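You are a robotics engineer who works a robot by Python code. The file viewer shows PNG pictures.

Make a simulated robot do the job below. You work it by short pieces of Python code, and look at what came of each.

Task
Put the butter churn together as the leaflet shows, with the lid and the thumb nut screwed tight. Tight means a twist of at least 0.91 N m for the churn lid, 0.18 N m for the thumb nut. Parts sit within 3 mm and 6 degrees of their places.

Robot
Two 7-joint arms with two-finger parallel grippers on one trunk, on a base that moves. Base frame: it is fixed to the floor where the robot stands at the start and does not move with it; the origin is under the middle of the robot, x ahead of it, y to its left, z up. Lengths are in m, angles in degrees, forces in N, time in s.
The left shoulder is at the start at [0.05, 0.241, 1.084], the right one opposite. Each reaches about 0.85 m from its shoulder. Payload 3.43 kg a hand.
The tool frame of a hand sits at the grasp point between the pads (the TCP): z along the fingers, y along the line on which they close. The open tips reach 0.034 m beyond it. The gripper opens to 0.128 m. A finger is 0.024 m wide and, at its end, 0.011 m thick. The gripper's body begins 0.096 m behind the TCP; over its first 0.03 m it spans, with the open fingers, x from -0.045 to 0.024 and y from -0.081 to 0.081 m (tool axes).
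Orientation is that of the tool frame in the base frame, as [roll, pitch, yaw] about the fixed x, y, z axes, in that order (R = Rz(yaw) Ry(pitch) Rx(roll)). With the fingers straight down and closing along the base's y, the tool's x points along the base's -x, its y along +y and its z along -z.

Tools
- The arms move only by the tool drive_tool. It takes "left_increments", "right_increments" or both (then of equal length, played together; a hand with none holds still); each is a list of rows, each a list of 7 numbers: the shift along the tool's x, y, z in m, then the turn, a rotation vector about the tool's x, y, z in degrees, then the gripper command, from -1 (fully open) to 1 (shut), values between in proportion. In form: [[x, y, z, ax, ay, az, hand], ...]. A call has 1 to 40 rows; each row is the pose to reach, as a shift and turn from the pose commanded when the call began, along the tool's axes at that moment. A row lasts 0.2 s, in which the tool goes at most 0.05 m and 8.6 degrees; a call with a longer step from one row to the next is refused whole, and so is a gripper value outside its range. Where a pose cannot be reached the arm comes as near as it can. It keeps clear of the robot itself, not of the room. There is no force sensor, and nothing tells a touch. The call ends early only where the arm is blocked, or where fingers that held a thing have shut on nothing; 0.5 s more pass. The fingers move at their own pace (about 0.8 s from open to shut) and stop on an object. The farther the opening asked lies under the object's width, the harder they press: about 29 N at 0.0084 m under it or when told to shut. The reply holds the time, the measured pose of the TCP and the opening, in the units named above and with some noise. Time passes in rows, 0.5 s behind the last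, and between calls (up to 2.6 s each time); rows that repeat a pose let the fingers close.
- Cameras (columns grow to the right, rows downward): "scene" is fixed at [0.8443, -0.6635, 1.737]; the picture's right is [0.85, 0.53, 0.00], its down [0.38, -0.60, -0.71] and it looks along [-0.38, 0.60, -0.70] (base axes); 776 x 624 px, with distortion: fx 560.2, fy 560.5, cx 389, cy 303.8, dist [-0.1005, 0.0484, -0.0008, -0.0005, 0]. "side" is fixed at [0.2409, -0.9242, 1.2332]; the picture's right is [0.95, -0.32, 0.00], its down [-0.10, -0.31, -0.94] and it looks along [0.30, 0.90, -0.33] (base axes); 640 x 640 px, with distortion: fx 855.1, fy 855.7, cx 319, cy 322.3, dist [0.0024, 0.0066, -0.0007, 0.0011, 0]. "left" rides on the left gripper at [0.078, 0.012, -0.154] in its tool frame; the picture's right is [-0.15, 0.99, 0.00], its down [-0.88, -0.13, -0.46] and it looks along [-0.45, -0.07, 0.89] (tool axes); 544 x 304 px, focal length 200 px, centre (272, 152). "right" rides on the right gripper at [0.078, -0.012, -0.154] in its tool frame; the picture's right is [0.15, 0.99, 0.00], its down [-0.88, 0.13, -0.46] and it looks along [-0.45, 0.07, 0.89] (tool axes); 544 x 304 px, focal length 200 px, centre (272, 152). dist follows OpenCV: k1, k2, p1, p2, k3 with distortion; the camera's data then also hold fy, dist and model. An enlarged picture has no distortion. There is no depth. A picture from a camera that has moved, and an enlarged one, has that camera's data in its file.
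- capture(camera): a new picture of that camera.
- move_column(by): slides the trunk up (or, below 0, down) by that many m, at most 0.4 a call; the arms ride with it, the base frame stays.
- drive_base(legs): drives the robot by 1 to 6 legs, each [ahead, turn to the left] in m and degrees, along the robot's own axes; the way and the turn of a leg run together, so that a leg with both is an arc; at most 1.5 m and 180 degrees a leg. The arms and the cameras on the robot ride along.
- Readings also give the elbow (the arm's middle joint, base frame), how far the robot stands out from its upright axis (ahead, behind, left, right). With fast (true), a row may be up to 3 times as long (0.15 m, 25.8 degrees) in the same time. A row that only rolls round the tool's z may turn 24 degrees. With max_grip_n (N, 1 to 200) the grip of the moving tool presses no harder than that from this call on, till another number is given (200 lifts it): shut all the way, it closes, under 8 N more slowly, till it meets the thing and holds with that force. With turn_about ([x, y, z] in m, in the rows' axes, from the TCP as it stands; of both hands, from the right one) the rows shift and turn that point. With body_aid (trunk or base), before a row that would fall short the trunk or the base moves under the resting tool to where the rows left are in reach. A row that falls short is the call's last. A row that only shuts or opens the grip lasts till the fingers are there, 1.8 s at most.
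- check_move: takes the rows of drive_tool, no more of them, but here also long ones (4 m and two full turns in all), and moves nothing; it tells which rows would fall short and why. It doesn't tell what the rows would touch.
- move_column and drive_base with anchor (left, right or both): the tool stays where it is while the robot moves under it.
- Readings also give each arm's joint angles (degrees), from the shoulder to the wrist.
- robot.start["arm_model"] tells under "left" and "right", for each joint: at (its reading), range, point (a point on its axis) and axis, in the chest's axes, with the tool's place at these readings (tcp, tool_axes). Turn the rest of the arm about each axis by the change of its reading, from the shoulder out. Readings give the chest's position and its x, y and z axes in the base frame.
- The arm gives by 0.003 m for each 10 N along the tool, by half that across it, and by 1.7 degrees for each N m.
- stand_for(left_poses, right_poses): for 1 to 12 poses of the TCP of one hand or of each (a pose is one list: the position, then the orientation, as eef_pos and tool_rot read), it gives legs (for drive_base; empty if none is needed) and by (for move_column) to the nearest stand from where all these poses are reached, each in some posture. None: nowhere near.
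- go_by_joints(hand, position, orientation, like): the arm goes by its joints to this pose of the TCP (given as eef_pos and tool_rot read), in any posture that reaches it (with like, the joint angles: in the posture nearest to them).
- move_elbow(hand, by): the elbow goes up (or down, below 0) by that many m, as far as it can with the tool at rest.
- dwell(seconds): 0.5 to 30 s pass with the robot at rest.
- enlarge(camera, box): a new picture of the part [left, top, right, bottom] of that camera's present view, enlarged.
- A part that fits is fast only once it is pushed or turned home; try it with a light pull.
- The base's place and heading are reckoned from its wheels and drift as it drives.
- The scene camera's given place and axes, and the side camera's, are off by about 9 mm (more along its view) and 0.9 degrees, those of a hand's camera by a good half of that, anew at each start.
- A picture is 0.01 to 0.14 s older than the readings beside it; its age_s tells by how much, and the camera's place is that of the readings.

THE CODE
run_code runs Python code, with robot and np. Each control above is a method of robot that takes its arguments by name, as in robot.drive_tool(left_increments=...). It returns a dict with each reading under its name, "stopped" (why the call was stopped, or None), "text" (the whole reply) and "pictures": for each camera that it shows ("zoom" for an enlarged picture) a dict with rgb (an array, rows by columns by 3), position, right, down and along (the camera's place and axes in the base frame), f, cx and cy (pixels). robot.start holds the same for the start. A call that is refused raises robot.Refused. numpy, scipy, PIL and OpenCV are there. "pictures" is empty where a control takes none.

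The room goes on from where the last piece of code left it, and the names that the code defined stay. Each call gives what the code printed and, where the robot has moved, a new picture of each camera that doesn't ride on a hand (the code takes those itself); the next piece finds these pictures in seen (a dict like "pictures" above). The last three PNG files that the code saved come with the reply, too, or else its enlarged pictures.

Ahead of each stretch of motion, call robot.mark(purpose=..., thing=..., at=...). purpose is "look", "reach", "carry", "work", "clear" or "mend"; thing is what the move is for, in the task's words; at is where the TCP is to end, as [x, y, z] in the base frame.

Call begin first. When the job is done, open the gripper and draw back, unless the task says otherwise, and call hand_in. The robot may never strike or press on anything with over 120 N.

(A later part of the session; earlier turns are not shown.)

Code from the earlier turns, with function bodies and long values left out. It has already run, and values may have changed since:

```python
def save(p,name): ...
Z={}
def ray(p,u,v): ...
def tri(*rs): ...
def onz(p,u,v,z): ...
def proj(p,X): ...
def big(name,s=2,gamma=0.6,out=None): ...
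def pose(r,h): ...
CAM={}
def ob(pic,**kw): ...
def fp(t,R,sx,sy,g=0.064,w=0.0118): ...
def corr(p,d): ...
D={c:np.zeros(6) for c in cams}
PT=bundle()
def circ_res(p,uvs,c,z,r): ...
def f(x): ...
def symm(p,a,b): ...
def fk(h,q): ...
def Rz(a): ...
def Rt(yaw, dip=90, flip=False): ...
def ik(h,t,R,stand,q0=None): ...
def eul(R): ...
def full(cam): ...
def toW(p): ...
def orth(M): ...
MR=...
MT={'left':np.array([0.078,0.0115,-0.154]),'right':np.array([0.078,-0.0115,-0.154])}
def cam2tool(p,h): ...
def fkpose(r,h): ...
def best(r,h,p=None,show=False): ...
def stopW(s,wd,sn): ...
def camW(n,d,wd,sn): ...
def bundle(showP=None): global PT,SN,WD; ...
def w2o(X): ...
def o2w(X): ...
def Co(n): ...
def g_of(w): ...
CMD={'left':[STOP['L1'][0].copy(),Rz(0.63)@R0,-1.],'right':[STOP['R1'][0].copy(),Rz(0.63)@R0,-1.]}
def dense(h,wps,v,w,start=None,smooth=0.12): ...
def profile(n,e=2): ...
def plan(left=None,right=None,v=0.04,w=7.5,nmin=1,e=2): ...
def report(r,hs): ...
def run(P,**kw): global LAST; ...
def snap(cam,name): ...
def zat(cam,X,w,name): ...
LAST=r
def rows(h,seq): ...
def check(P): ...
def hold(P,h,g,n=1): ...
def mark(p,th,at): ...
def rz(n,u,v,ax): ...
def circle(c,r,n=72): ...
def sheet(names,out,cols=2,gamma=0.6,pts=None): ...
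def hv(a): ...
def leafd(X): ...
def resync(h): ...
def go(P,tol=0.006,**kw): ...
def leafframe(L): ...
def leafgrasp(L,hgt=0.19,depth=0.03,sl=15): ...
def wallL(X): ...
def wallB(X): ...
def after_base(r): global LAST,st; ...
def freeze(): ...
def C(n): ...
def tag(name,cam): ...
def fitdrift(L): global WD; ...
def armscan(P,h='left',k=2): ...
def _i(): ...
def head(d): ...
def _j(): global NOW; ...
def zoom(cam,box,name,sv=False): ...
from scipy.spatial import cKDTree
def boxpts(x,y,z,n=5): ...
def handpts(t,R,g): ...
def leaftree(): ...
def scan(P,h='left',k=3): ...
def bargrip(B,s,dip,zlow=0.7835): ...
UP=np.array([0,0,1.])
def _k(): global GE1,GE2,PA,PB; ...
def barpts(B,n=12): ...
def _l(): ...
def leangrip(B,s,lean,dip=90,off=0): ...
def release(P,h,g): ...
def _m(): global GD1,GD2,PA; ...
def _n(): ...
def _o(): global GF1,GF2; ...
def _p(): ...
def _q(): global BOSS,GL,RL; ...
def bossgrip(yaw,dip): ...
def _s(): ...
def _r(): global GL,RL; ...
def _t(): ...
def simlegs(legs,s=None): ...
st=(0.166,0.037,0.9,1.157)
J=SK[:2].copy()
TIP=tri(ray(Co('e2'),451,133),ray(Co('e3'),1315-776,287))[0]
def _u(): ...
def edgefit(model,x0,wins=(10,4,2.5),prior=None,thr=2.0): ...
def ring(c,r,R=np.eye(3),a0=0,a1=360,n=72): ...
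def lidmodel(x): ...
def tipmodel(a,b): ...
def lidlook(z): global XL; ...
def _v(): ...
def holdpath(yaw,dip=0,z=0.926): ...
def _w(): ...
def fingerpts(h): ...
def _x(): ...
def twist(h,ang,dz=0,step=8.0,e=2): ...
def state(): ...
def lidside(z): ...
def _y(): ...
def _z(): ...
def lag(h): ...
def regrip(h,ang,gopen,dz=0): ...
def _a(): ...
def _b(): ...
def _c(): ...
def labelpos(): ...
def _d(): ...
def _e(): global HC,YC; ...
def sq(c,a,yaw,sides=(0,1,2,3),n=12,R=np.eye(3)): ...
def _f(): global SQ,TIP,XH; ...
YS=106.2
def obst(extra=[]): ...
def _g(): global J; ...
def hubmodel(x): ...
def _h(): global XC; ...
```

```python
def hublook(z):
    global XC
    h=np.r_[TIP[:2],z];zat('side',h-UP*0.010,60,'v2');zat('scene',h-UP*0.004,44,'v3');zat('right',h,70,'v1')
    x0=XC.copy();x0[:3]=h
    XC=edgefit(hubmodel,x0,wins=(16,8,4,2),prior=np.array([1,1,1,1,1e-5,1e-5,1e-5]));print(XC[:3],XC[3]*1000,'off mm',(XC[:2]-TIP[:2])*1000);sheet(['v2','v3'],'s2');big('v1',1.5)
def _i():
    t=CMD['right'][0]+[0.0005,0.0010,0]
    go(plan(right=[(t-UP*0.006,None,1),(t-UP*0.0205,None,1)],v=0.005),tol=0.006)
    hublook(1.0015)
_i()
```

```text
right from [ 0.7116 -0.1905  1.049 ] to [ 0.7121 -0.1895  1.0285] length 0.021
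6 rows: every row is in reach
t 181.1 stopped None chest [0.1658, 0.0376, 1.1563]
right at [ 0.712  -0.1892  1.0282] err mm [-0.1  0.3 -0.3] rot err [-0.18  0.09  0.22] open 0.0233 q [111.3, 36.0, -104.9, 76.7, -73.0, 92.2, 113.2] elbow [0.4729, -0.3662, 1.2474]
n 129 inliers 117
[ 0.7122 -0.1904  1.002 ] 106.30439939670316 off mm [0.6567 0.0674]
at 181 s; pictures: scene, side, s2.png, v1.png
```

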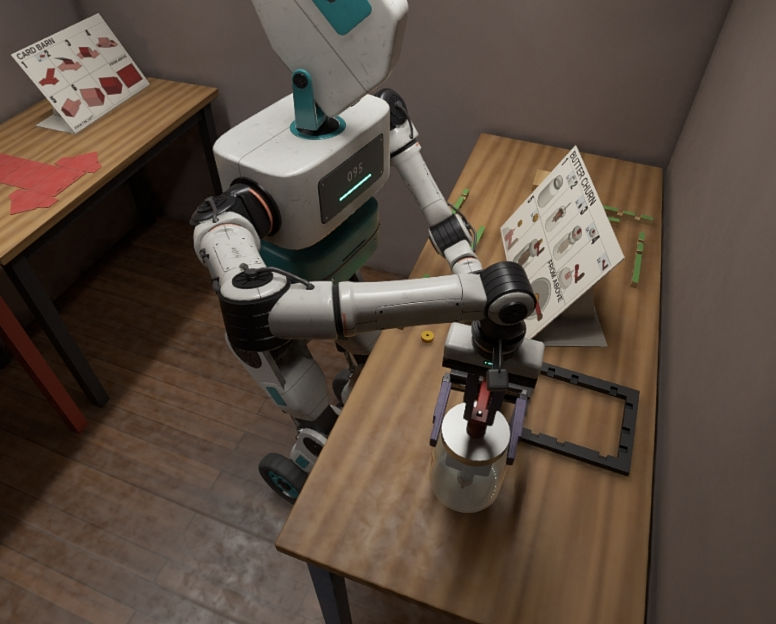

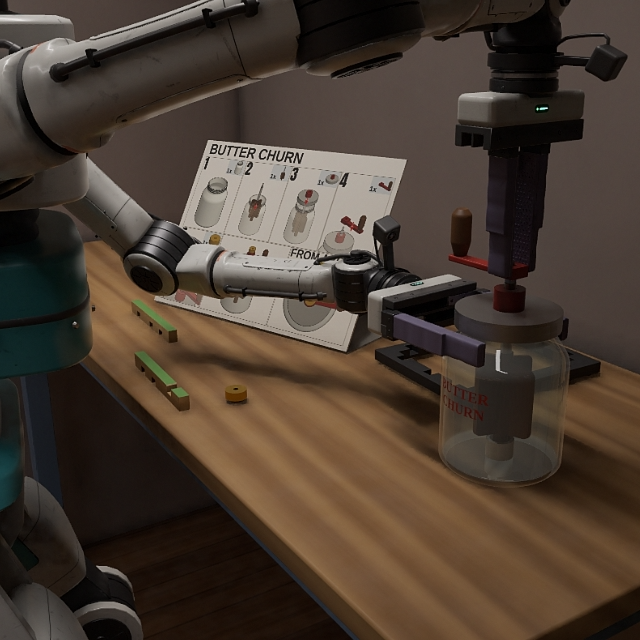

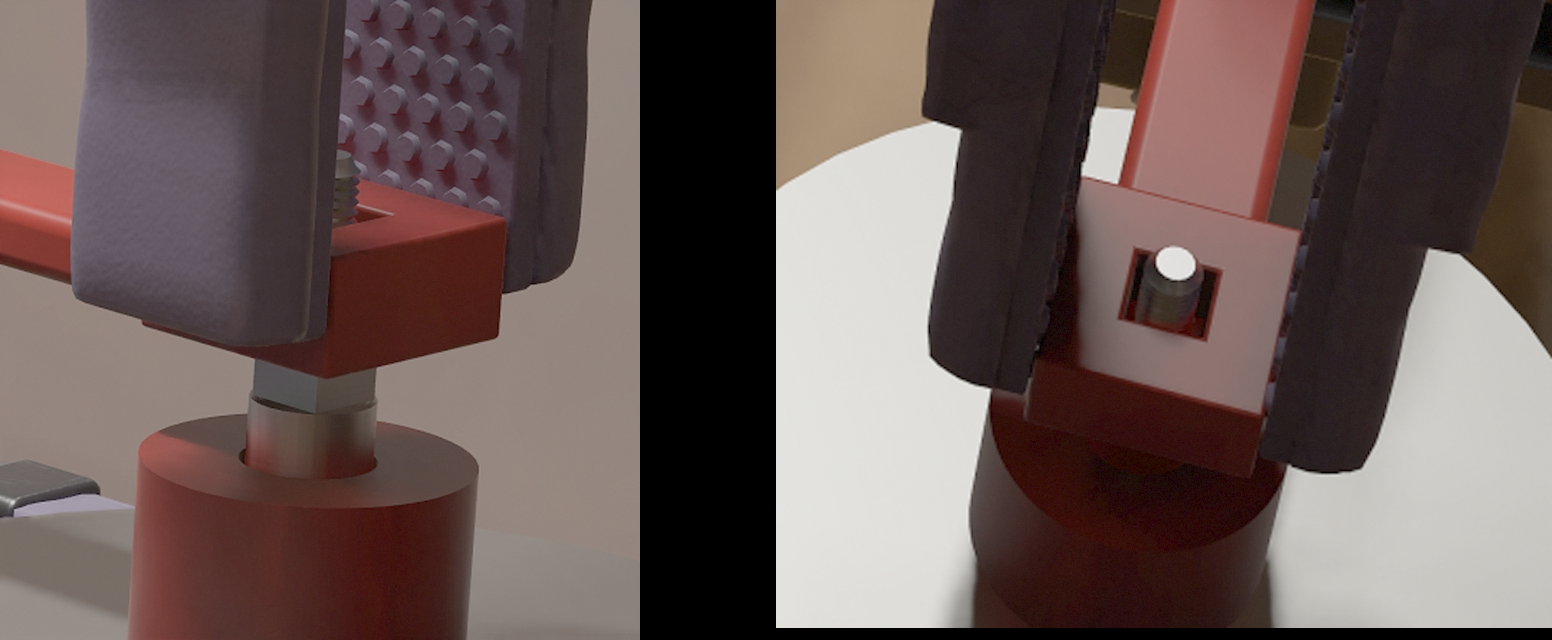

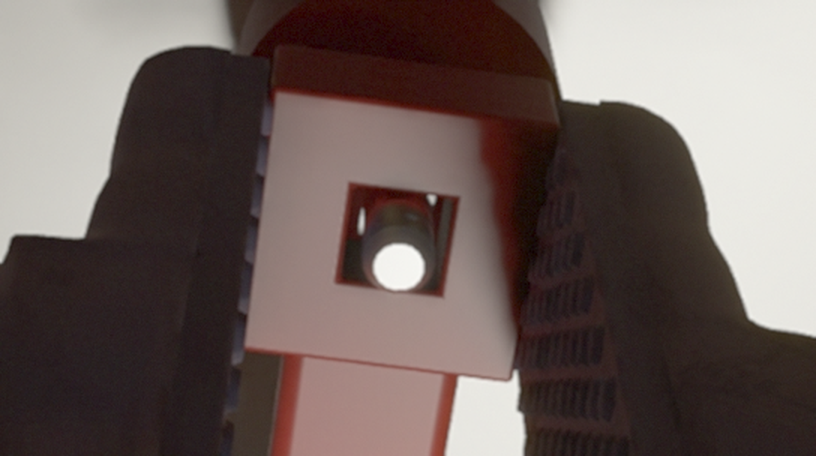

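```python
mark('work','crank',CMD['right'][0]-UP*0.0064)
go(plan(right=[(CMD['right'][0]+[-0.0004,0,-0.0105],None,1)],v=0.004),tol=0.008)
hublook(0.9956)
```

```text
right from [ 0.7121 -0.1895  1.0285] to [ 0.7117 -0.1895  1.018 ] length 0.011
4 rows: every row is in reach
t 182.1 stopped None chest [0.1654, 0.0377, 1.1564]
right at [ 0.7115 -0.1884  1.022 ] err mm [-0.2  1.1  4. ] rot err [-0.15 -0.16  0.22] open 0.0233 q [110.7, 36.3, -105.0, 77.4, -73.5, 91.3, 113.7] elbow [0.469, -0.365, 1.2443]
n 130 inliers 107
[ 0.7117 -0.1898  0.9955] 106.31182648558155 off mm [0.1044 0.6815]
at 182 s; pictures: scene, side, s2.png, v1.png
```

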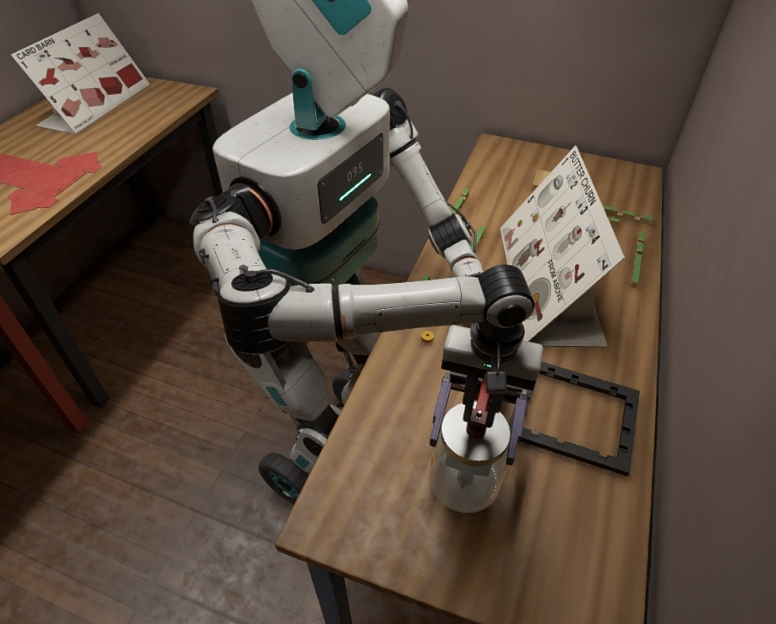

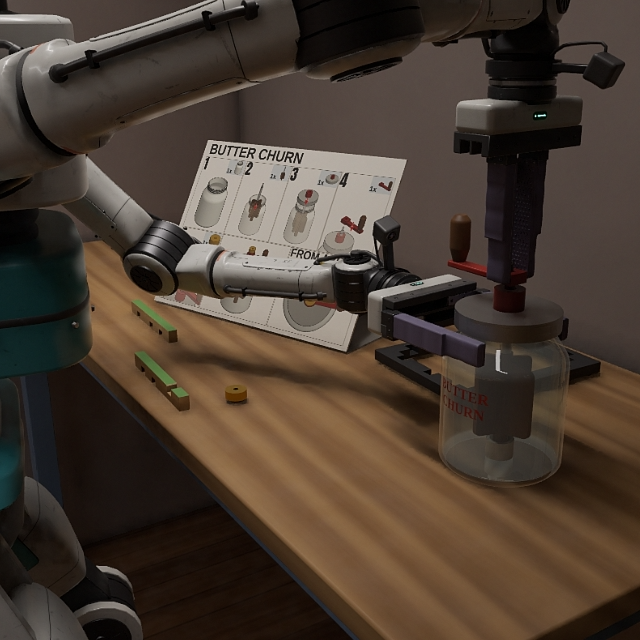

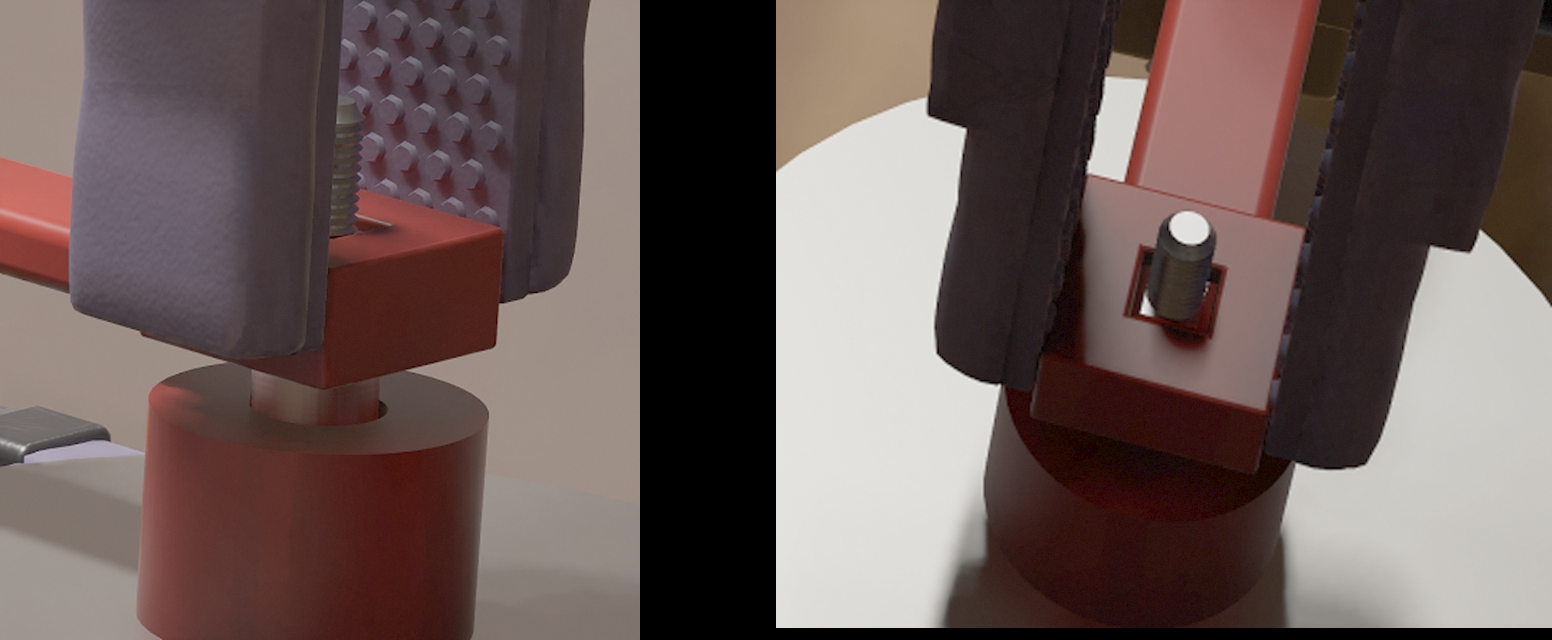

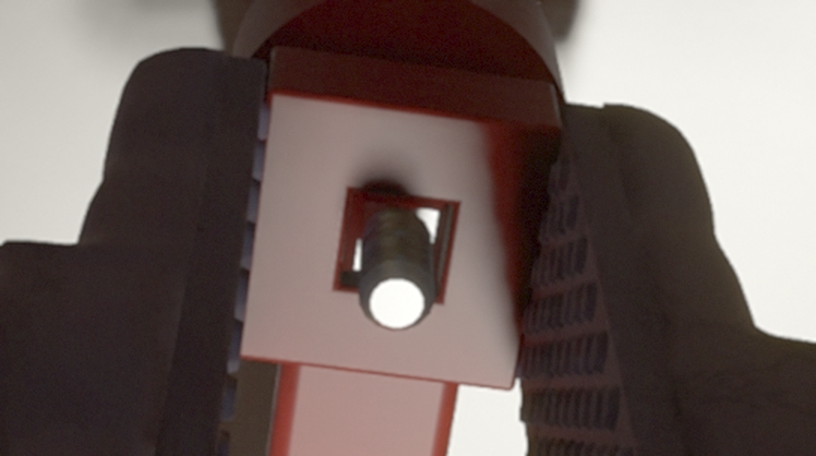

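```python
NUT=w2o(PT['nut']);print(NUT)
HD=np.r_[J+[0.0001,0.0004]+0.0741*hv(106.3)[:2],1.0205]
def armcloud(h,t,R,g,q):
    q,e,el=ik(h,t,R,st,q);w=t-R[:,2]*0.236;H=handpts(t,R,g)
    A=np.vstack([np.linspace(w,t-R[:,2]*0.16,4),np.linspace(w,el,12)]);r=np.r_[[0.055]*4,[0.05]*10,0.07,0.07]
    return np.vstack([H,A]),np.r_[np.zeros(len(H)),r],q,e
def gap(a,b): return float((np.linalg.norm(a[0][:,None]-b[0][None],axis=2)-a[1][:,None]-b[1][None]).min())
def _j():
    global PA,RH,GH
    RH=Rt(-90,25,1);GH=HD-RH[:,2]*0.021
    t0,R,_=CMD['left']
    PA=release(plan(left=[(t0+[-0.003,0.01,0.025],R,-1),(t0+[-0.012,0.05,0.075],Rt(-82,15,1),-0.9),(GH,RH,g_of(0.06))],v=0.018),'left',-1)
    g=[s[2] for s in plan(left=[(t0+[-0.003,0.01,0.025],R,-1),(t0+[-0.012,0.05,0.075],Rt(-82,15,1),-0.9),(GH,RH,g_of(0.06))],v=0.018)['left']];k=int(np.argmin(g))
    for s,x in zip(PA['left'][k+1:],g[k:]): s[2]=x
    scan(PA,k=2);check(PA)
    jar=cKDTree(np.vstack([circle(np.r_[J,z],0.056 if z<0.957 else 0.016) for z in np.arange(0.92,0.98,0.003)]+[circle(np.r_[HD[:2],z],0.011) for z in np.arange(0.984,1.045,0.004)]+[handpts(*CMD['right'][:2],g_of(0.024))]))
    print([(round(float(jar.query(handpts(*s))[0].min()),3),round(s[2],2)) for s in PA['left']])
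    L=armcloud('left',GH,RH,g_of(0.022),[70,10,-70,70,-90,50,-30]);print(L[2])
    for yaw in (-120,-90,-60,-30,0,30,60,90,120):
        out=[]
        for t in [np.r_[NUT[:2],0.82],np.r_[NUT[:2],0.87],[0.50,-0.05,0.96],[0.56,-0.17,1.05],np.r_[J,1.05],np.r_[J,1.035]]:
            A=armcloud('right',np.array(t),Rt(yaw),g_of(0.05),[100,25,-100,100,-85,85,-100-yaw]);out.append((round(gap(A,L),3),int(A[2][6]),float(A[3])))
        print(yaw,out)
_j()
```

```text
[0.4784 0.0653 0.7958]
[ 0.709 -0.18   0.925] [ 40.  -3. -51.  64. -67.  27. -84.] 0.0 [0.419 0.252 0.927] [0.207 0.119 0.116 0.715 0.27 ]
[ 0.707 -0.173  0.943] [ 41.   0. -54.  69. -69.  24. -77.] 0.0 [0.426 0.268 0.932] [0.204 0.122 0.119 0.701 0.271]
[ 0.703 -0.156  0.971] [ 51.   8. -62.  75. -74.  25. -59.] 0.0 [0.459 0.306 0.971] [0.198 0.125 0.12  0.672 0.27 ]
[ 0.698 -0.135  0.995] [ 60.  12. -65.  78. -75.  34. -49.] 0.0 [0.482 0.33  1.012] [0.189 0.128 0.122 0.654 0.257]
[ 0.693 -0.112  1.018] [ 68.  14. -66.  77. -72.  46. -46.] 0.0 [0.497 0.339 1.049] [0.182 0.132 0.126 0.648 0.242]
[ 0.691 -0.1    1.029] [ 71.  14. -66.  75. -70.  52. -47.] 0.0 [0.503 0.341 1.067] [0.179 0.135 0.129 0.648 0.235]
min gaps leaflet(hand,wrist,forearm) wallL wallB [0.179 0.119 0.116 0.647 0.235]
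11 rows: every row is in reach
[(0.01, -1), (0.011, -1), (0.009, -1), (0.007, -0.99), (0.007, -0.96), (0.011, -0.93), (0.021, -0.91), (0.029, -0.67), (0.027, -0.3), (0.024, -0.06), (0.02, 0.06)]
[ 68.  12. -59.  75. -77.  56. -45.]
-120 [(0.063, 44, 0.0), (0.038, 44, 0.0), (0.026, 31, 0.0), (0.077, 5, 0.0), (0.026, -20, 0.0), (0.03, -19, 0.0)]
-90 [(0.063, 14, 0.0), (0.048, 14, 0.0), (0.025, 1, 0.0), (0.067, -25, 0.0), (0.044, -50, 0.0), (0.046, -49, 0.0)]
-60 [(0.063, -16, 0.0), (0.056, -16, 0.0), (0.024, -29, 0.0), (0.068, -55, 0.0), (0.034, -80, 0.0), (0.037, -79, 0.0)]
-30 [(0.063, -46, 0.0), (0.066, -46, 0.0), (0.032, -59, 0.0), (0.073, -85, 0.0), (0.017, -110, 0.0), (0.023, -109, 0.0)]
0 [(0.063, -76, 0.0), (0.066, -76, 0.0), (0.044, -89, 0.0), (0.079, -115, 0.0), (0.017, -140, 0.0), (0.023, -139, 0.0)]
30 [(0.063, -106, 0.0), (0.056, -106, 0.0), (0.043, -119, 0.0), (0.09, -145, 0.0), (0.016, -170, 0.0), (0.022, -169, 0.0)]
60 [(0.063, -136, 0.0), (0.052, -136, 0.0), (0.035, -149, 0.0), (0.077, -172, 0.0), (0.026, -172, 89.8), (0.03, -172, 88.9)]
90 [(0.062, -166, 0.0), (0.053, -166, 0.0), (0.025, -172, 15.2), (0.067, -172, 91.5), (0.044, -172, 190.8), (0.046, -172, 184.5)]
120 [(0.056, -172, 45.2), (0.051, -172, 59.1), (0.023, -172, 103.6), (0.068, -172, 177.6), (0.034, -172, 243.3), (0.037, -172, 237.9)]
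at 182 s; pictures: scene, side
```

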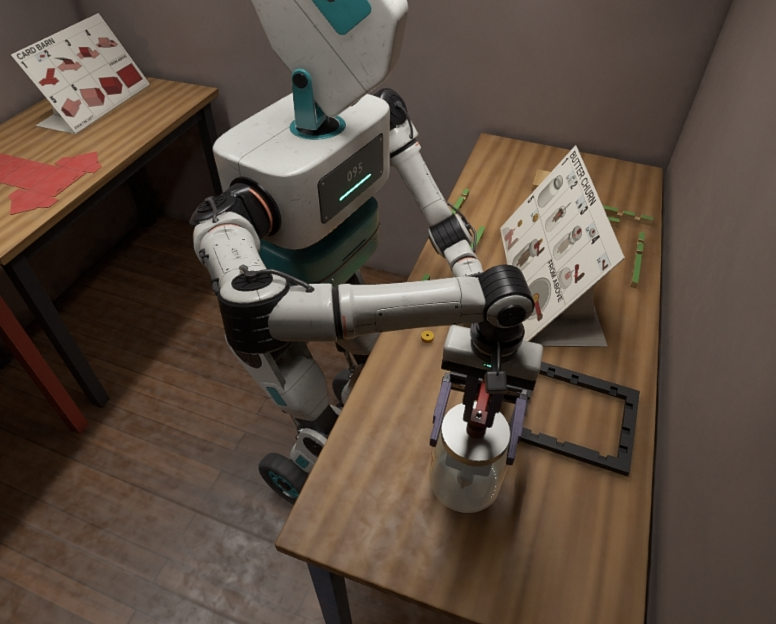

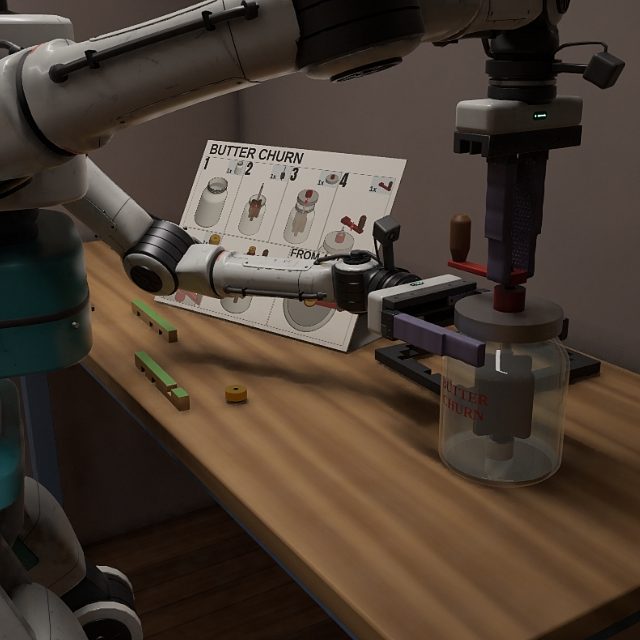

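```python
mark('reach','crank',GH);go(PA,tol=0.004)
zat('left',HD,120,'w1');zat('side',HD,110,'w2');sheet(['w2','w1'],'s1',pts=np.vstack([fingerpts('left'),circle(HD+UP*0.0213,0.0058,12),circle(HD+UP*0.014,0.011,12)]))
```

```text
left from [ 0.7094 -0.1803  0.9245] to [ 0.6909 -0.0999  1.0294] length 0.135
11 rows: every row is in reach
t 185.8 stopped None chest [0.1656, 0.0376, 1.1563]
left at [ 0.6905 -0.0993  1.0289] err mm [-0.4  0.6 -0.5] rot err [-0.1   0.02 -0.06] open 0.06 q [71.9, 14.2, -66.6, 75.4, -69.3, 51.5, -47.0] elbow [0.5045, 0.3425, 1.0703]
at 186 s; pictures: scene, side, s1.png
```

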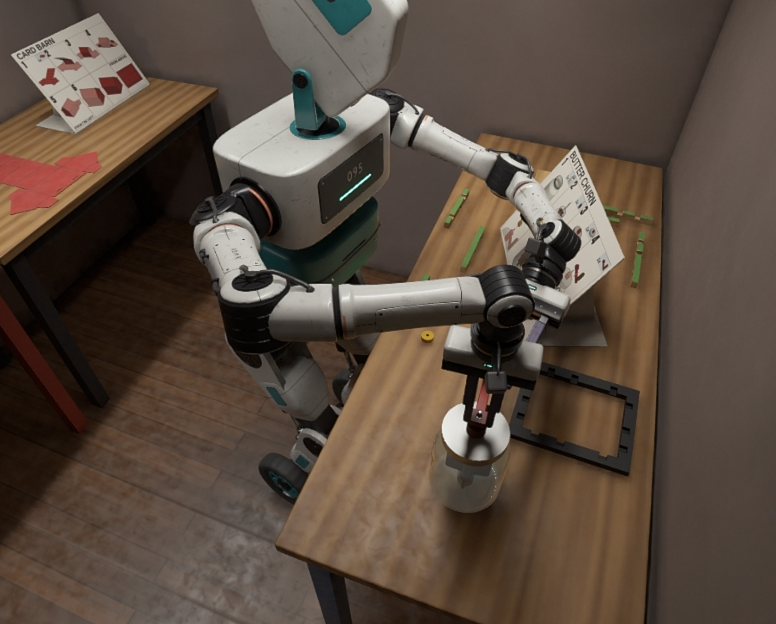

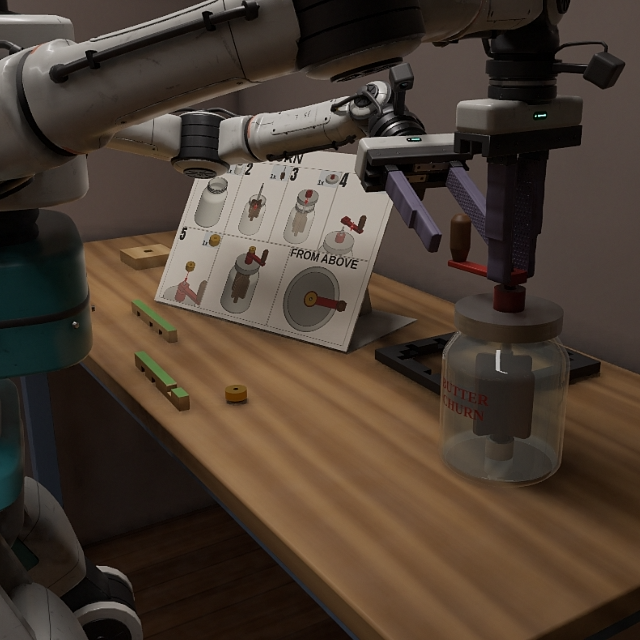

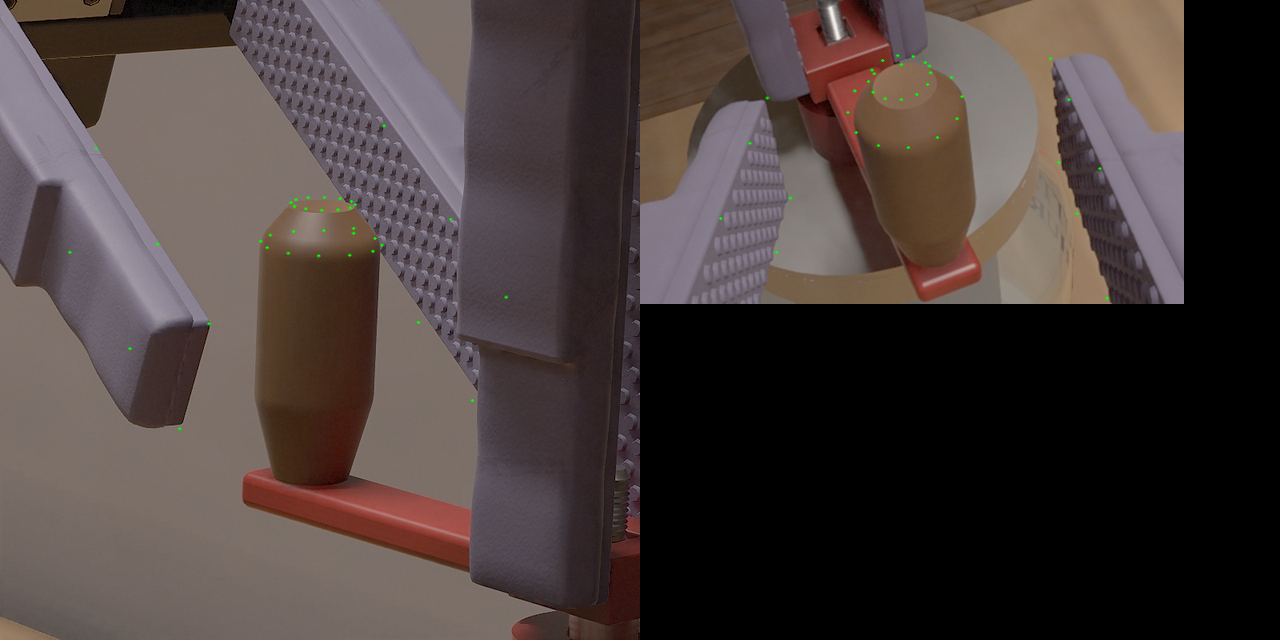

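```python
def armgaps(P):
    L=armcloud('left',*CMD['left'][:2],g_of(0.022),LAST['left_joint angles']);q=LAST['right_joint angles'];out=[]
    for s in P['right']:
        A=armcloud('right',s[0],s[1],min(s[2],g_of(0.024)),q);q=A[2];out.append(round(gap(A,L),3))
    T=cKDTree(np.vstack([circle(np.r_[J,z],0.066 if z<0.92 else 0.055 if z<0.957 else 0.017 if z<0.996 else 0.003) for z in np.arange(0.78,1.009,0.003)]))
    d=[round(float(T.query(handpts(s[0],s[1],min(s[2],g_of(0.024))))[0].min()),3) for s in P['right']]
    print('arm gaps',out);print('jar gaps',d);return out,d
def _k():
    mark('reach','crank',GH)
    go({'left':[[CMD['left'][0],CMD['left'][1],1]]},tol=0.004)
    assert 0.018<LAST['left_opening']<0.025
    t0,R,g=CMD['right'];t1=t0+UP*0.004;g=g_of(0.04)
    keep=CMD['right'];CMD['right']=[t1,R,g]
    P=plan(right=[(t1+UP*0.035,R,g),(t1+[-0.03,-0.01,0.05],Rt(112),g),([0.55,-0.19,1.04],Rt(175),g_of(0.05)),([0.475,-0.07,0.93],Rt(240),g_of(0.052)),(np.r_[NUT[:2],0.858],Rt(-80),g_of(0.052))],v=0.035,w=8.2)
    CMD['right']=keep
    P['right']=[[t1,R,1],[t1,R,g]]+P['right']
    a,d=armgaps(P);assert min(a)>0.025 and min(d[5:])>0.015
    mark('reach','thumb nut',np.r_[NUT[:2],0.82]);go(P,tol=0.004)
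    zat('right',NUT,70,'x1');zat('side',NUT+UP*0.02,90,'x2');zat('scene',np.r_[J,1.0],36,'x3');zat('side',np.r_[J,1.0],50,'x4');sheet(['x1','x2','x3','x4'],'s1')
_k()
```

```text
left from [ 0.6909 -0.0999  1.0294] to [ 0.6909 -0.0999  1.0294] length 0.0
1 rows: every row is in reach
t 186.8 stopped None chest [0.1655, 0.0377, 1.1563]
left at [ 0.6908 -0.0997  1.029 ] err mm [-0.1  0.2 -0.4] rot err [-0.08 -0.03 -0.29] open 0.0207 q [71.9, 14.0, -66.6, 75.0, -69.2, 51.7, -47.3] elbow [0.5055, 0.3404, 1.0699]
arm gaps [0.038, 0.038, 0.042, 0.038, 0.041, 0.036, 0.032, 0.038, 0.047, 0.057, 0.071, 0.087, 0.094, 0.093, 0.098, 0.09, 0.066, 0.056, 0.044, 0.04, 0.051, 0.057, 0.046, 0.047, 0.048, 0.051, 0.056]
jar gaps [0.001, 0.003, 0.009, 0.025, 0.03, 0.032, 0.044, 0.057, 0.071, 0.081, 0.089, 0.099, 0.11, 0.116, 0.119, 0.122, 0.123, 0.127, 0.136, 0.142, 0.146, 0.146, 0.149, 0.163, 0.182, 0.2, 0.209]
right from [ 0.7117 -0.1895  1.018 ] to [0.4784 0.0653 0.858 ] length 0.551
27 rows: every row is in reach
t 193.1 stopped None chest [0.1676, 0.0364, 1.1596]
right at [0.4782 0.0652 0.8575] err mm [-0.2 -0.1 -0.5] rot err [-0.08 -0.23  0.  ] open 0.0523 q [91.3, 8.0, -103.5, 111.3, -93.8, 77.2, 4.5] elbow [0.5319, -0.2208, 1.1608]
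at 193 s; pictures: scene, side, s1.png
```

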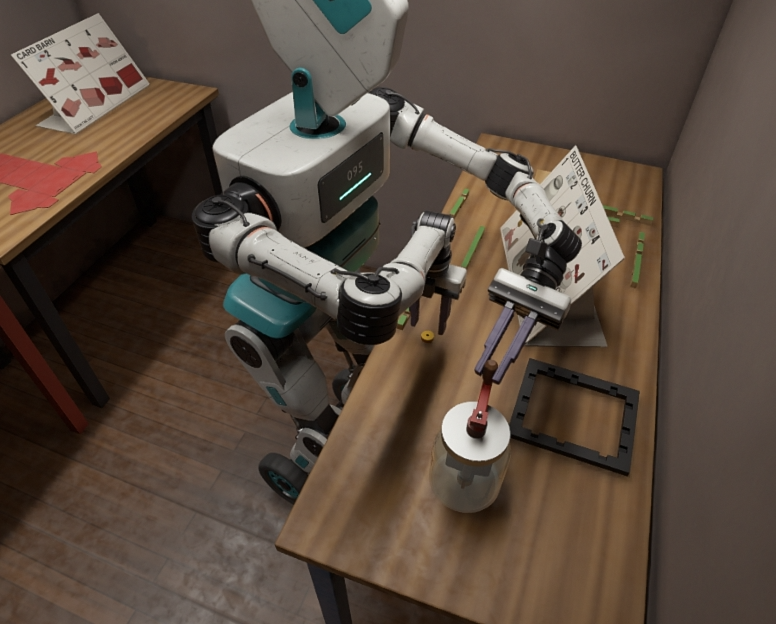

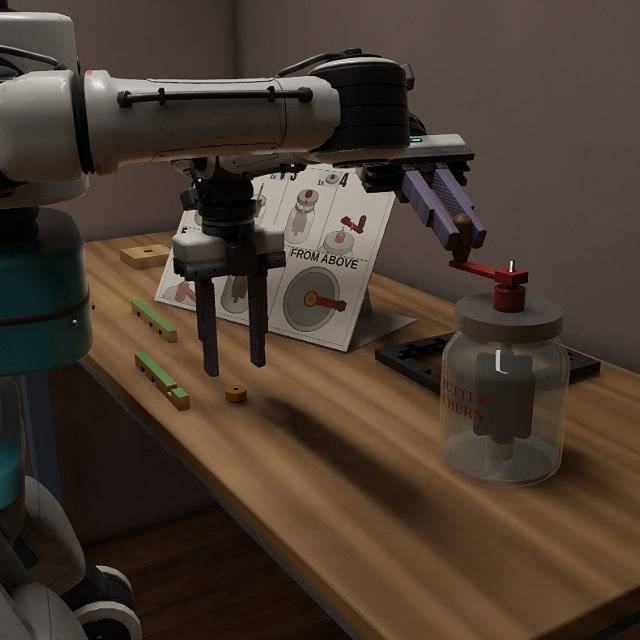

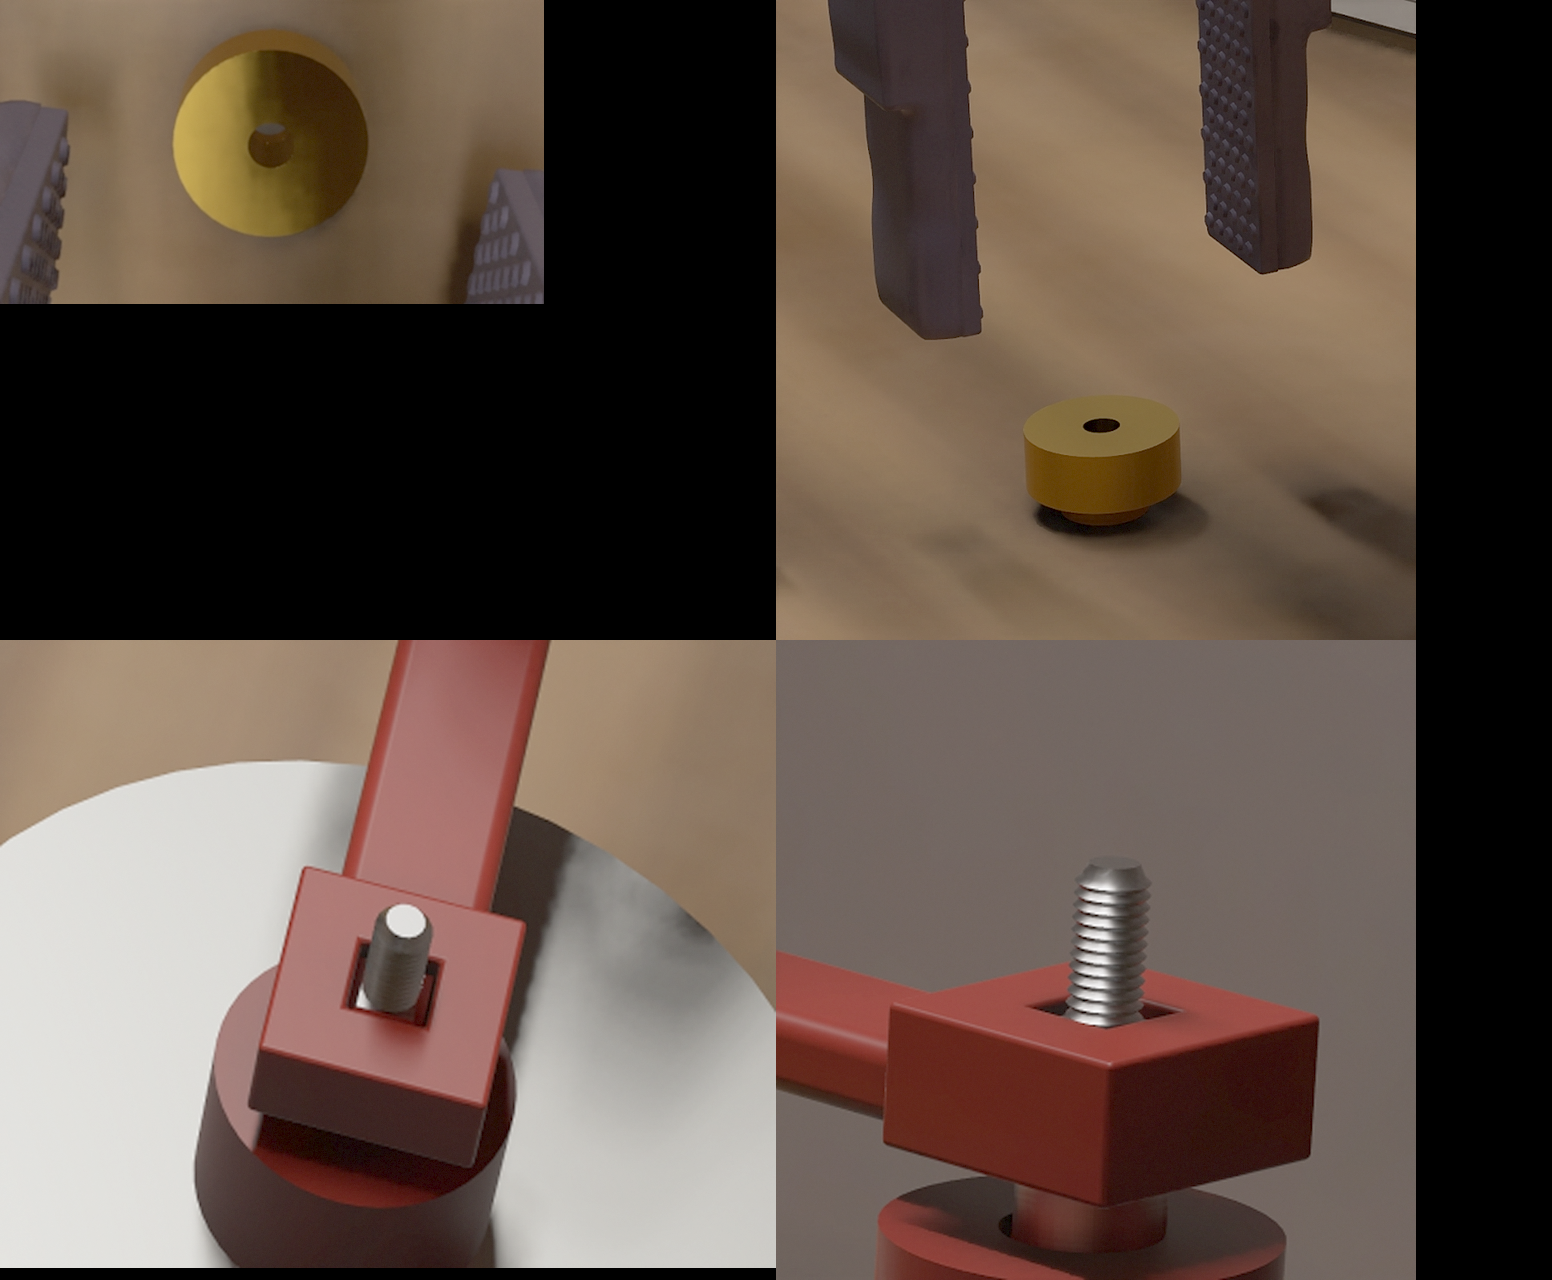

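```python
def intool(n,uv,zt):
    h=CAM[n];p=dict(Z[n]);p['position']=MT[h];p['right'],p['down'],p['along']=MR[h].T
    return onz(corr(p,D[h]),*uv,zt)
def _l():
    global TIP
    print('hub in tool',intool('v1',(397/1.5,244/1.5),1.022-0.9955))
    t,R=best(LAST,'right',None,True);print('nut in tool',intool('x1',(270.5,144.5),t[2]-0.7958),R.T@(NUT-t))
    print('nut by hand cam',onz(Co('x1'),270.5,144.5,0.7958),'tri',tri(ray(Co('x1'),270.5,144.5),ray(Co('x2'),1101.5-776,425.5)))
    print('finger corners side pred',proj(Co('x2'),t+np.array([[sx*0.0118,sy*0.0268,0.034] for sy in(-1,1) for sx in(-1,1)])@R.T).round(0)+[776,0])
    TIP=edgefit(tipmodel('x4','x3'),[*tri(ray(Co('x4'),1115-776,863-640),ray(Co('x3'),405,921-640))[0],0.002],wins=(3,2))[:3];print('tip',TIP)
_l()
```

```text
hub in tool [0.0002 0.0002 0.0265]
right [0.4773 0.0644 0.8569] [179.7   0.1 100. ]
right [0.479  0.0662 0.8579] [179.8287   0.1682 100.0003]
right [0.4784 0.0649 0.8579] [179.8693   0.0687 100.001 ]
nut in tool [0.0016 0.     0.0617] [ 0.0002 -0.      0.0617]
nut by hand cam [0.4782 0.0667 0.7958] tri (array([0.4784, 0.0665, 0.7953]), [0.0002, 0.0002])
finger corners side pred [[ 981.  334.]
 [ 930.  290.]
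 [1260.  276.]
 [1206.  234.]]
n 70 inliers 68
tip [ 0.7127 -0.1904  1.0076]
at 193 s; pictures: none, as the robot has not moved
```

```python
def _m():
    t0,R,g=CMD['right'];t=np.r_[(t0+R[:,0]*0.0014)[:2],0.8198]
    mark('reach','thumb nut',t)
    go(hold(plan(right=[(t,None,g_of(0.044))],v=0.014),'right',1),tol=0.004)
    assert 0.024<LAST['right_opening']<0.031
    zat('right',NUT,70,'y0')
    e=np.r_[TIP[:2]+[0,0.0006],1.0076+0.004+0.0398]
    P=plan(right=[(t+UP*0.035,R,1),([0.478,-0.07,0.93],Rt(-55),1),([0.55,-0.195,1.045],Rt(-15),1),(e+[-0.04,-0.008,0.022],Rt(15),1),(e+[-0.002,0,0.012],Rt(20),1),(e,Rt(20),1)],v=0.032,w=8)
    a,d=armgaps(P);assert min(a)>0.02 and min(d[:-3])>0.015
    mark('carry','thumb nut',e-UP*0.01);go(P,tol=0.004)
    h=np.r_[TIP[:2],1.027]
    zat('right',h,70,'y1');zat('side',h-UP*0.012,60,'y2');zat('scene',h-UP*0.006,44,'y3');zat('left',h-UP*0.012,80,'y4');sheet(['y0','y1','y4'],'s1');sheet(['y2','y3'],'s2')
_m()
```

```text
right from [0.4784 0.0653 0.858 ] to [0.4781 0.0667 0.8198] length 0.038
5 rows: every row is in reach
t 195.4 stopped None chest [0.1677, 0.0365, 1.1596]
right at [0.4781 0.0666 0.8198] err mm [-0.  -0.1  0. ] rot err [-0.1  -0.25 -0.02] open 0.027 q [87.5, 7.0, -107.3, 109.2, -98.6, 74.4, 4.7] elbow [0.5308, -0.2152, 1.14]
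arm gaps [0.062, 0.057, 0.041, 0.038, 0.039, 0.044, 0.052, 0.059, 0.068, 0.077, 0.087, 0.097, 0.105, 0.085, 0.061, 0.041, 0.035, 0.031, 0.024, 0.025]
jar gaps [0.208, 0.211, 0.207, 0.193, 0.177, 0.165, 0.158, 0.157, 0.148, 0.137, 0.128, 0.117, 0.107, 0.098, 0.087, 0.068, 0.047, 0.03, 0.022, 0.013]
right from [0.4781 0.0667 0.8198] to [ 0.7127 -0.1898  1.0514] length 0.565
20 rows: every row is in reach
t 199.8 stopped None chest [0.1662, 0.0373, 1.1558]
right at [ 0.7127 -0.1893  1.0511] err mm [-0.   0.5 -0.3] rot err [-0.   -0.11  0.09] open 0.027 q [104.1, 36.1, -88.8, 74.9, -81.4, 102.0, -159.4] elbow [0.479, -0.3628, 1.2202]
at 200 s; pictures: scene, side, s1.png, s2.png
```

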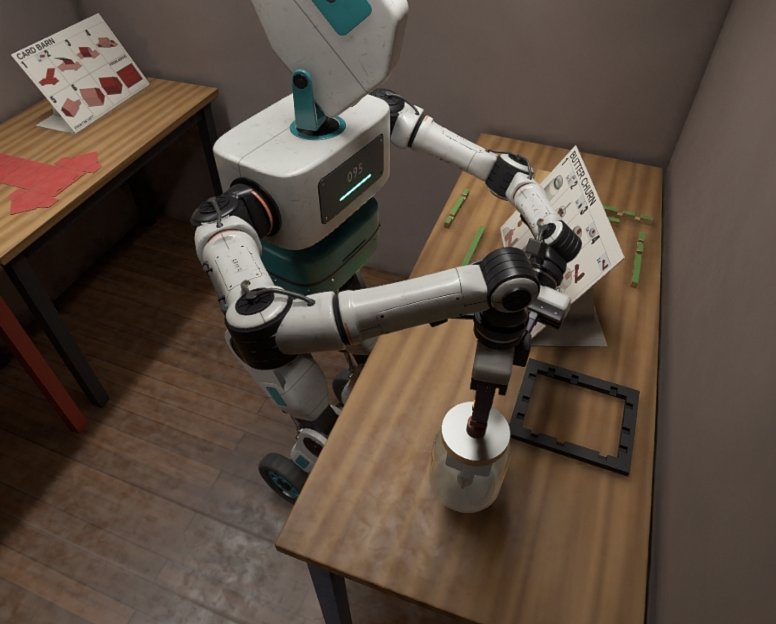

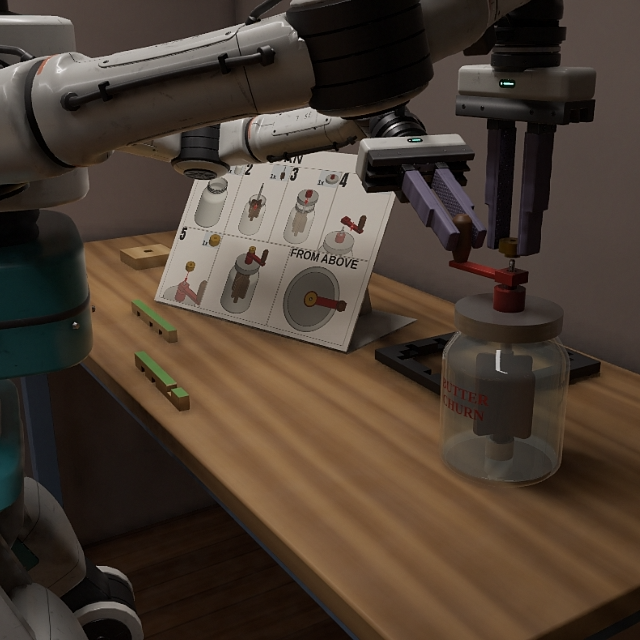

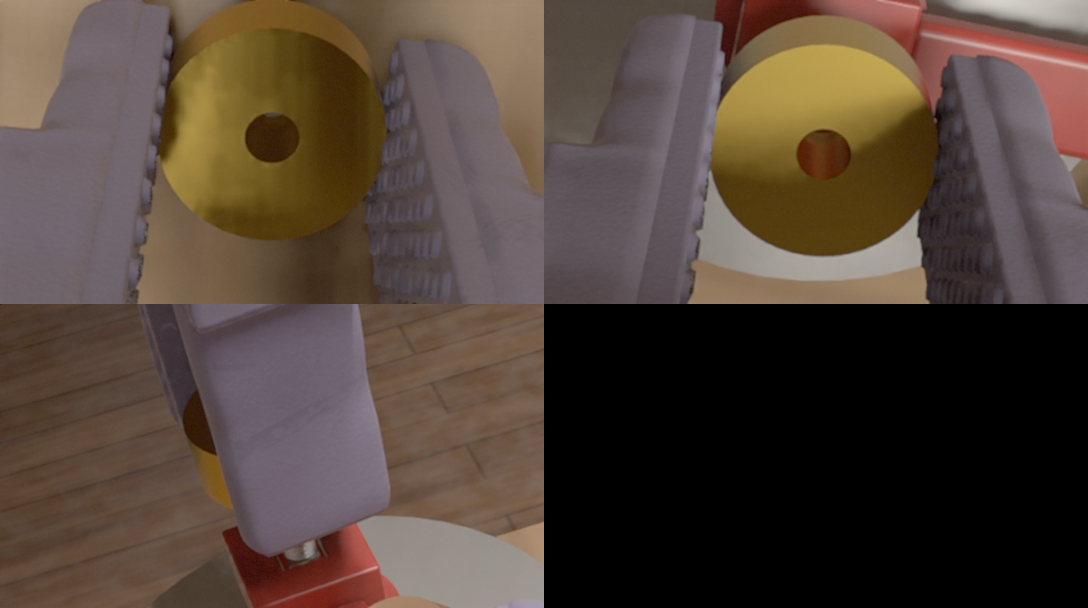

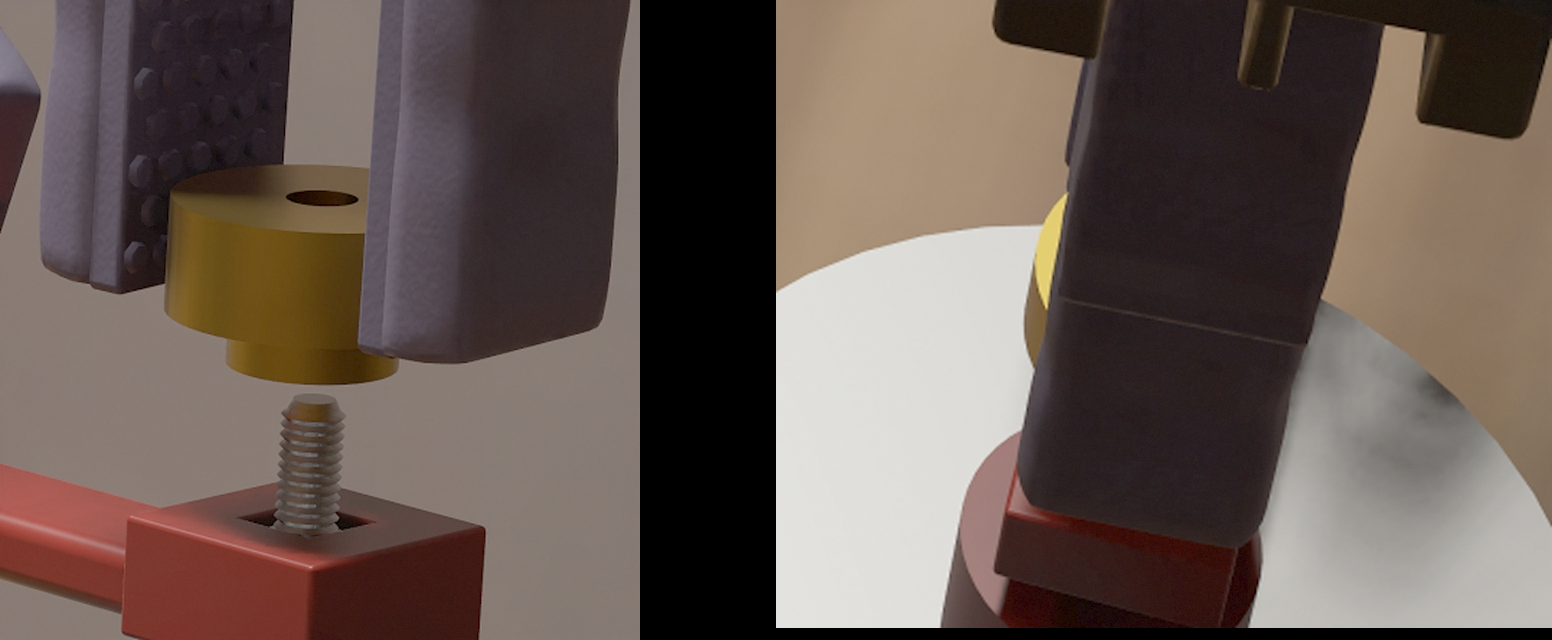

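```python
def _n():
    global XN,TIP
    x=edgefit(lambda x:[('nut_side',*ring(x[:3],x[3])),('nut_scene',*ring(x[:3],x[3]))],[*NUT,0.014],wins=(5,3,2));r=x[3];print('nut radius',r)
    print('side tip',rz('y2',315,399,TIP),'hole',rz('y2',322,198,TIP),'collar',rz('y2',226,360,TIP),rz('y2',398,367,TIP))
    print('scene left edge',rz('y3',1025-776,310,TIP),rz('y3',1034-776,255,TIP),'left cam',rz('y4',183,425-304,TIP),rz('y4',203,482-304,TIP))
    def m(x): return [('y2',*ring(x[:3],r,a0=45,a1=250,n=40)),('y2',*ring(x[:3],0.0033,n=24)),('y3',*ring(x[:3],r,a0=160,a1=215,n=20)),('y3',*ring(x[:3]-UP*0.011,r,a0=195,a1=215,n=10))]
    XN=edgefit(m,[*TIP[:2],1.027],wins=(10,5,2));print('nut',XN,'off mm',(XN[:2]-TIP[:2])*1000)
    print('hub corner now',tri(ray(Co('y2'),311,571),ray(Co('y3'),1007-776,508)),'before',tri(ray(Co('x4'),1112-776,1064-640),ray(Co('x3'),261,1047-640)))
    print('nut in tool',intool('y1',(823.5-544,154.5),0.024),intool('y0',(272,137.5),0.024))
_n()
```

```text
n 143 inliers 141
nut radius 0.01398294198401801
side tip (0.0, 1.0075) hole (-0.0006, 1.027) collar (-0.0084, 1.011) (0.0074, 1.011)
scene left edge (-0.0141, 1.0158) (-0.0143, 1.0257) left cam (-0.0124, 1.0261) (-0.0121, 1.0141)
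n 89 inliers 84
nut [ 0.7124 -0.19    1.0269] off mm [-0.35    0.4311]
hub corner now (array([ 0.7048, -0.2043,  0.9953]), [0.0002, 0.0002]) before (array([ 0.7049, -0.2047,  0.9956]), [0.0, 0.0])
nut in tool [0.0003 0.0001 0.024 ] [0.0005 0.0001 0.024 ]
at 200 s; pictures: none, as the robot has not moved
```

```python
def nutlook():
    global XN
    z=best(LAST,'right')[0][2]-NOFF[0]
    zoom('side',[480,235,540,295],'y2');zat('scene',np.r_[TIP[:2],1.01],44,'y3');zoom('right',[235,122,315,166],'y1')
    def m(x):
        c=np.r_[TIP[:2]+np.array([0.84,-0.54])*x[1],x[0]]
        return [('y2',*ring(c-UP*0.016,0.0079,a0=160,a1=315,n=30)),('y2',*ring(c-UP*0.011,0.014,a0=155,a1=320,n=30)),('y2',*ring(c,0.014,a0=155,a1=320,n=30))]
    x=edgefit(m,[z,0],wins=(14,6,2.5));print('nut top',round(x[0],4),'bottom',round(x[0]-0.016,4),'side off',round(x[1],4),'cmd bottom',round(CMD['right'][0][2]-NOFF[0]-0.016,4));sheet(['y2','y3','y1'],'s2',cols=3);return x[0]
NOFF=[0.0242]
def _o():
    t=CMD['right'][0]+[0.0003,-0.0005,0]
    go(plan(right=[(t-UP*0.002,None,1),(t-UP*0.009,None,1)],v=0.003),tol=0.008);nutlook()
_o()
```

```text
right from [ 0.7127 -0.1898  1.0514] to [ 0.713  -0.1903  1.0424] length 0.009
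5 rows: every row is in reach
t 201.1 stopped None chest [0.1662, 0.0373, 1.1558]
right at [ 0.7131 -0.1895  1.0419] err mm [ 0.1  0.8 -0.5] rot err [ 0.01 -0.04  0.07] open 0.027 q [103.3, 36.6, -89.0, 75.6, -81.8, 101.2, -159.2] elbow [0.4767, -0.369, 1.2175]
n 73 inliers 65
nut top 1.0182 bottom 1.0022 side off -0.0001 cmd bottom 1.0022
at 201 s; pictures: scene, side
```

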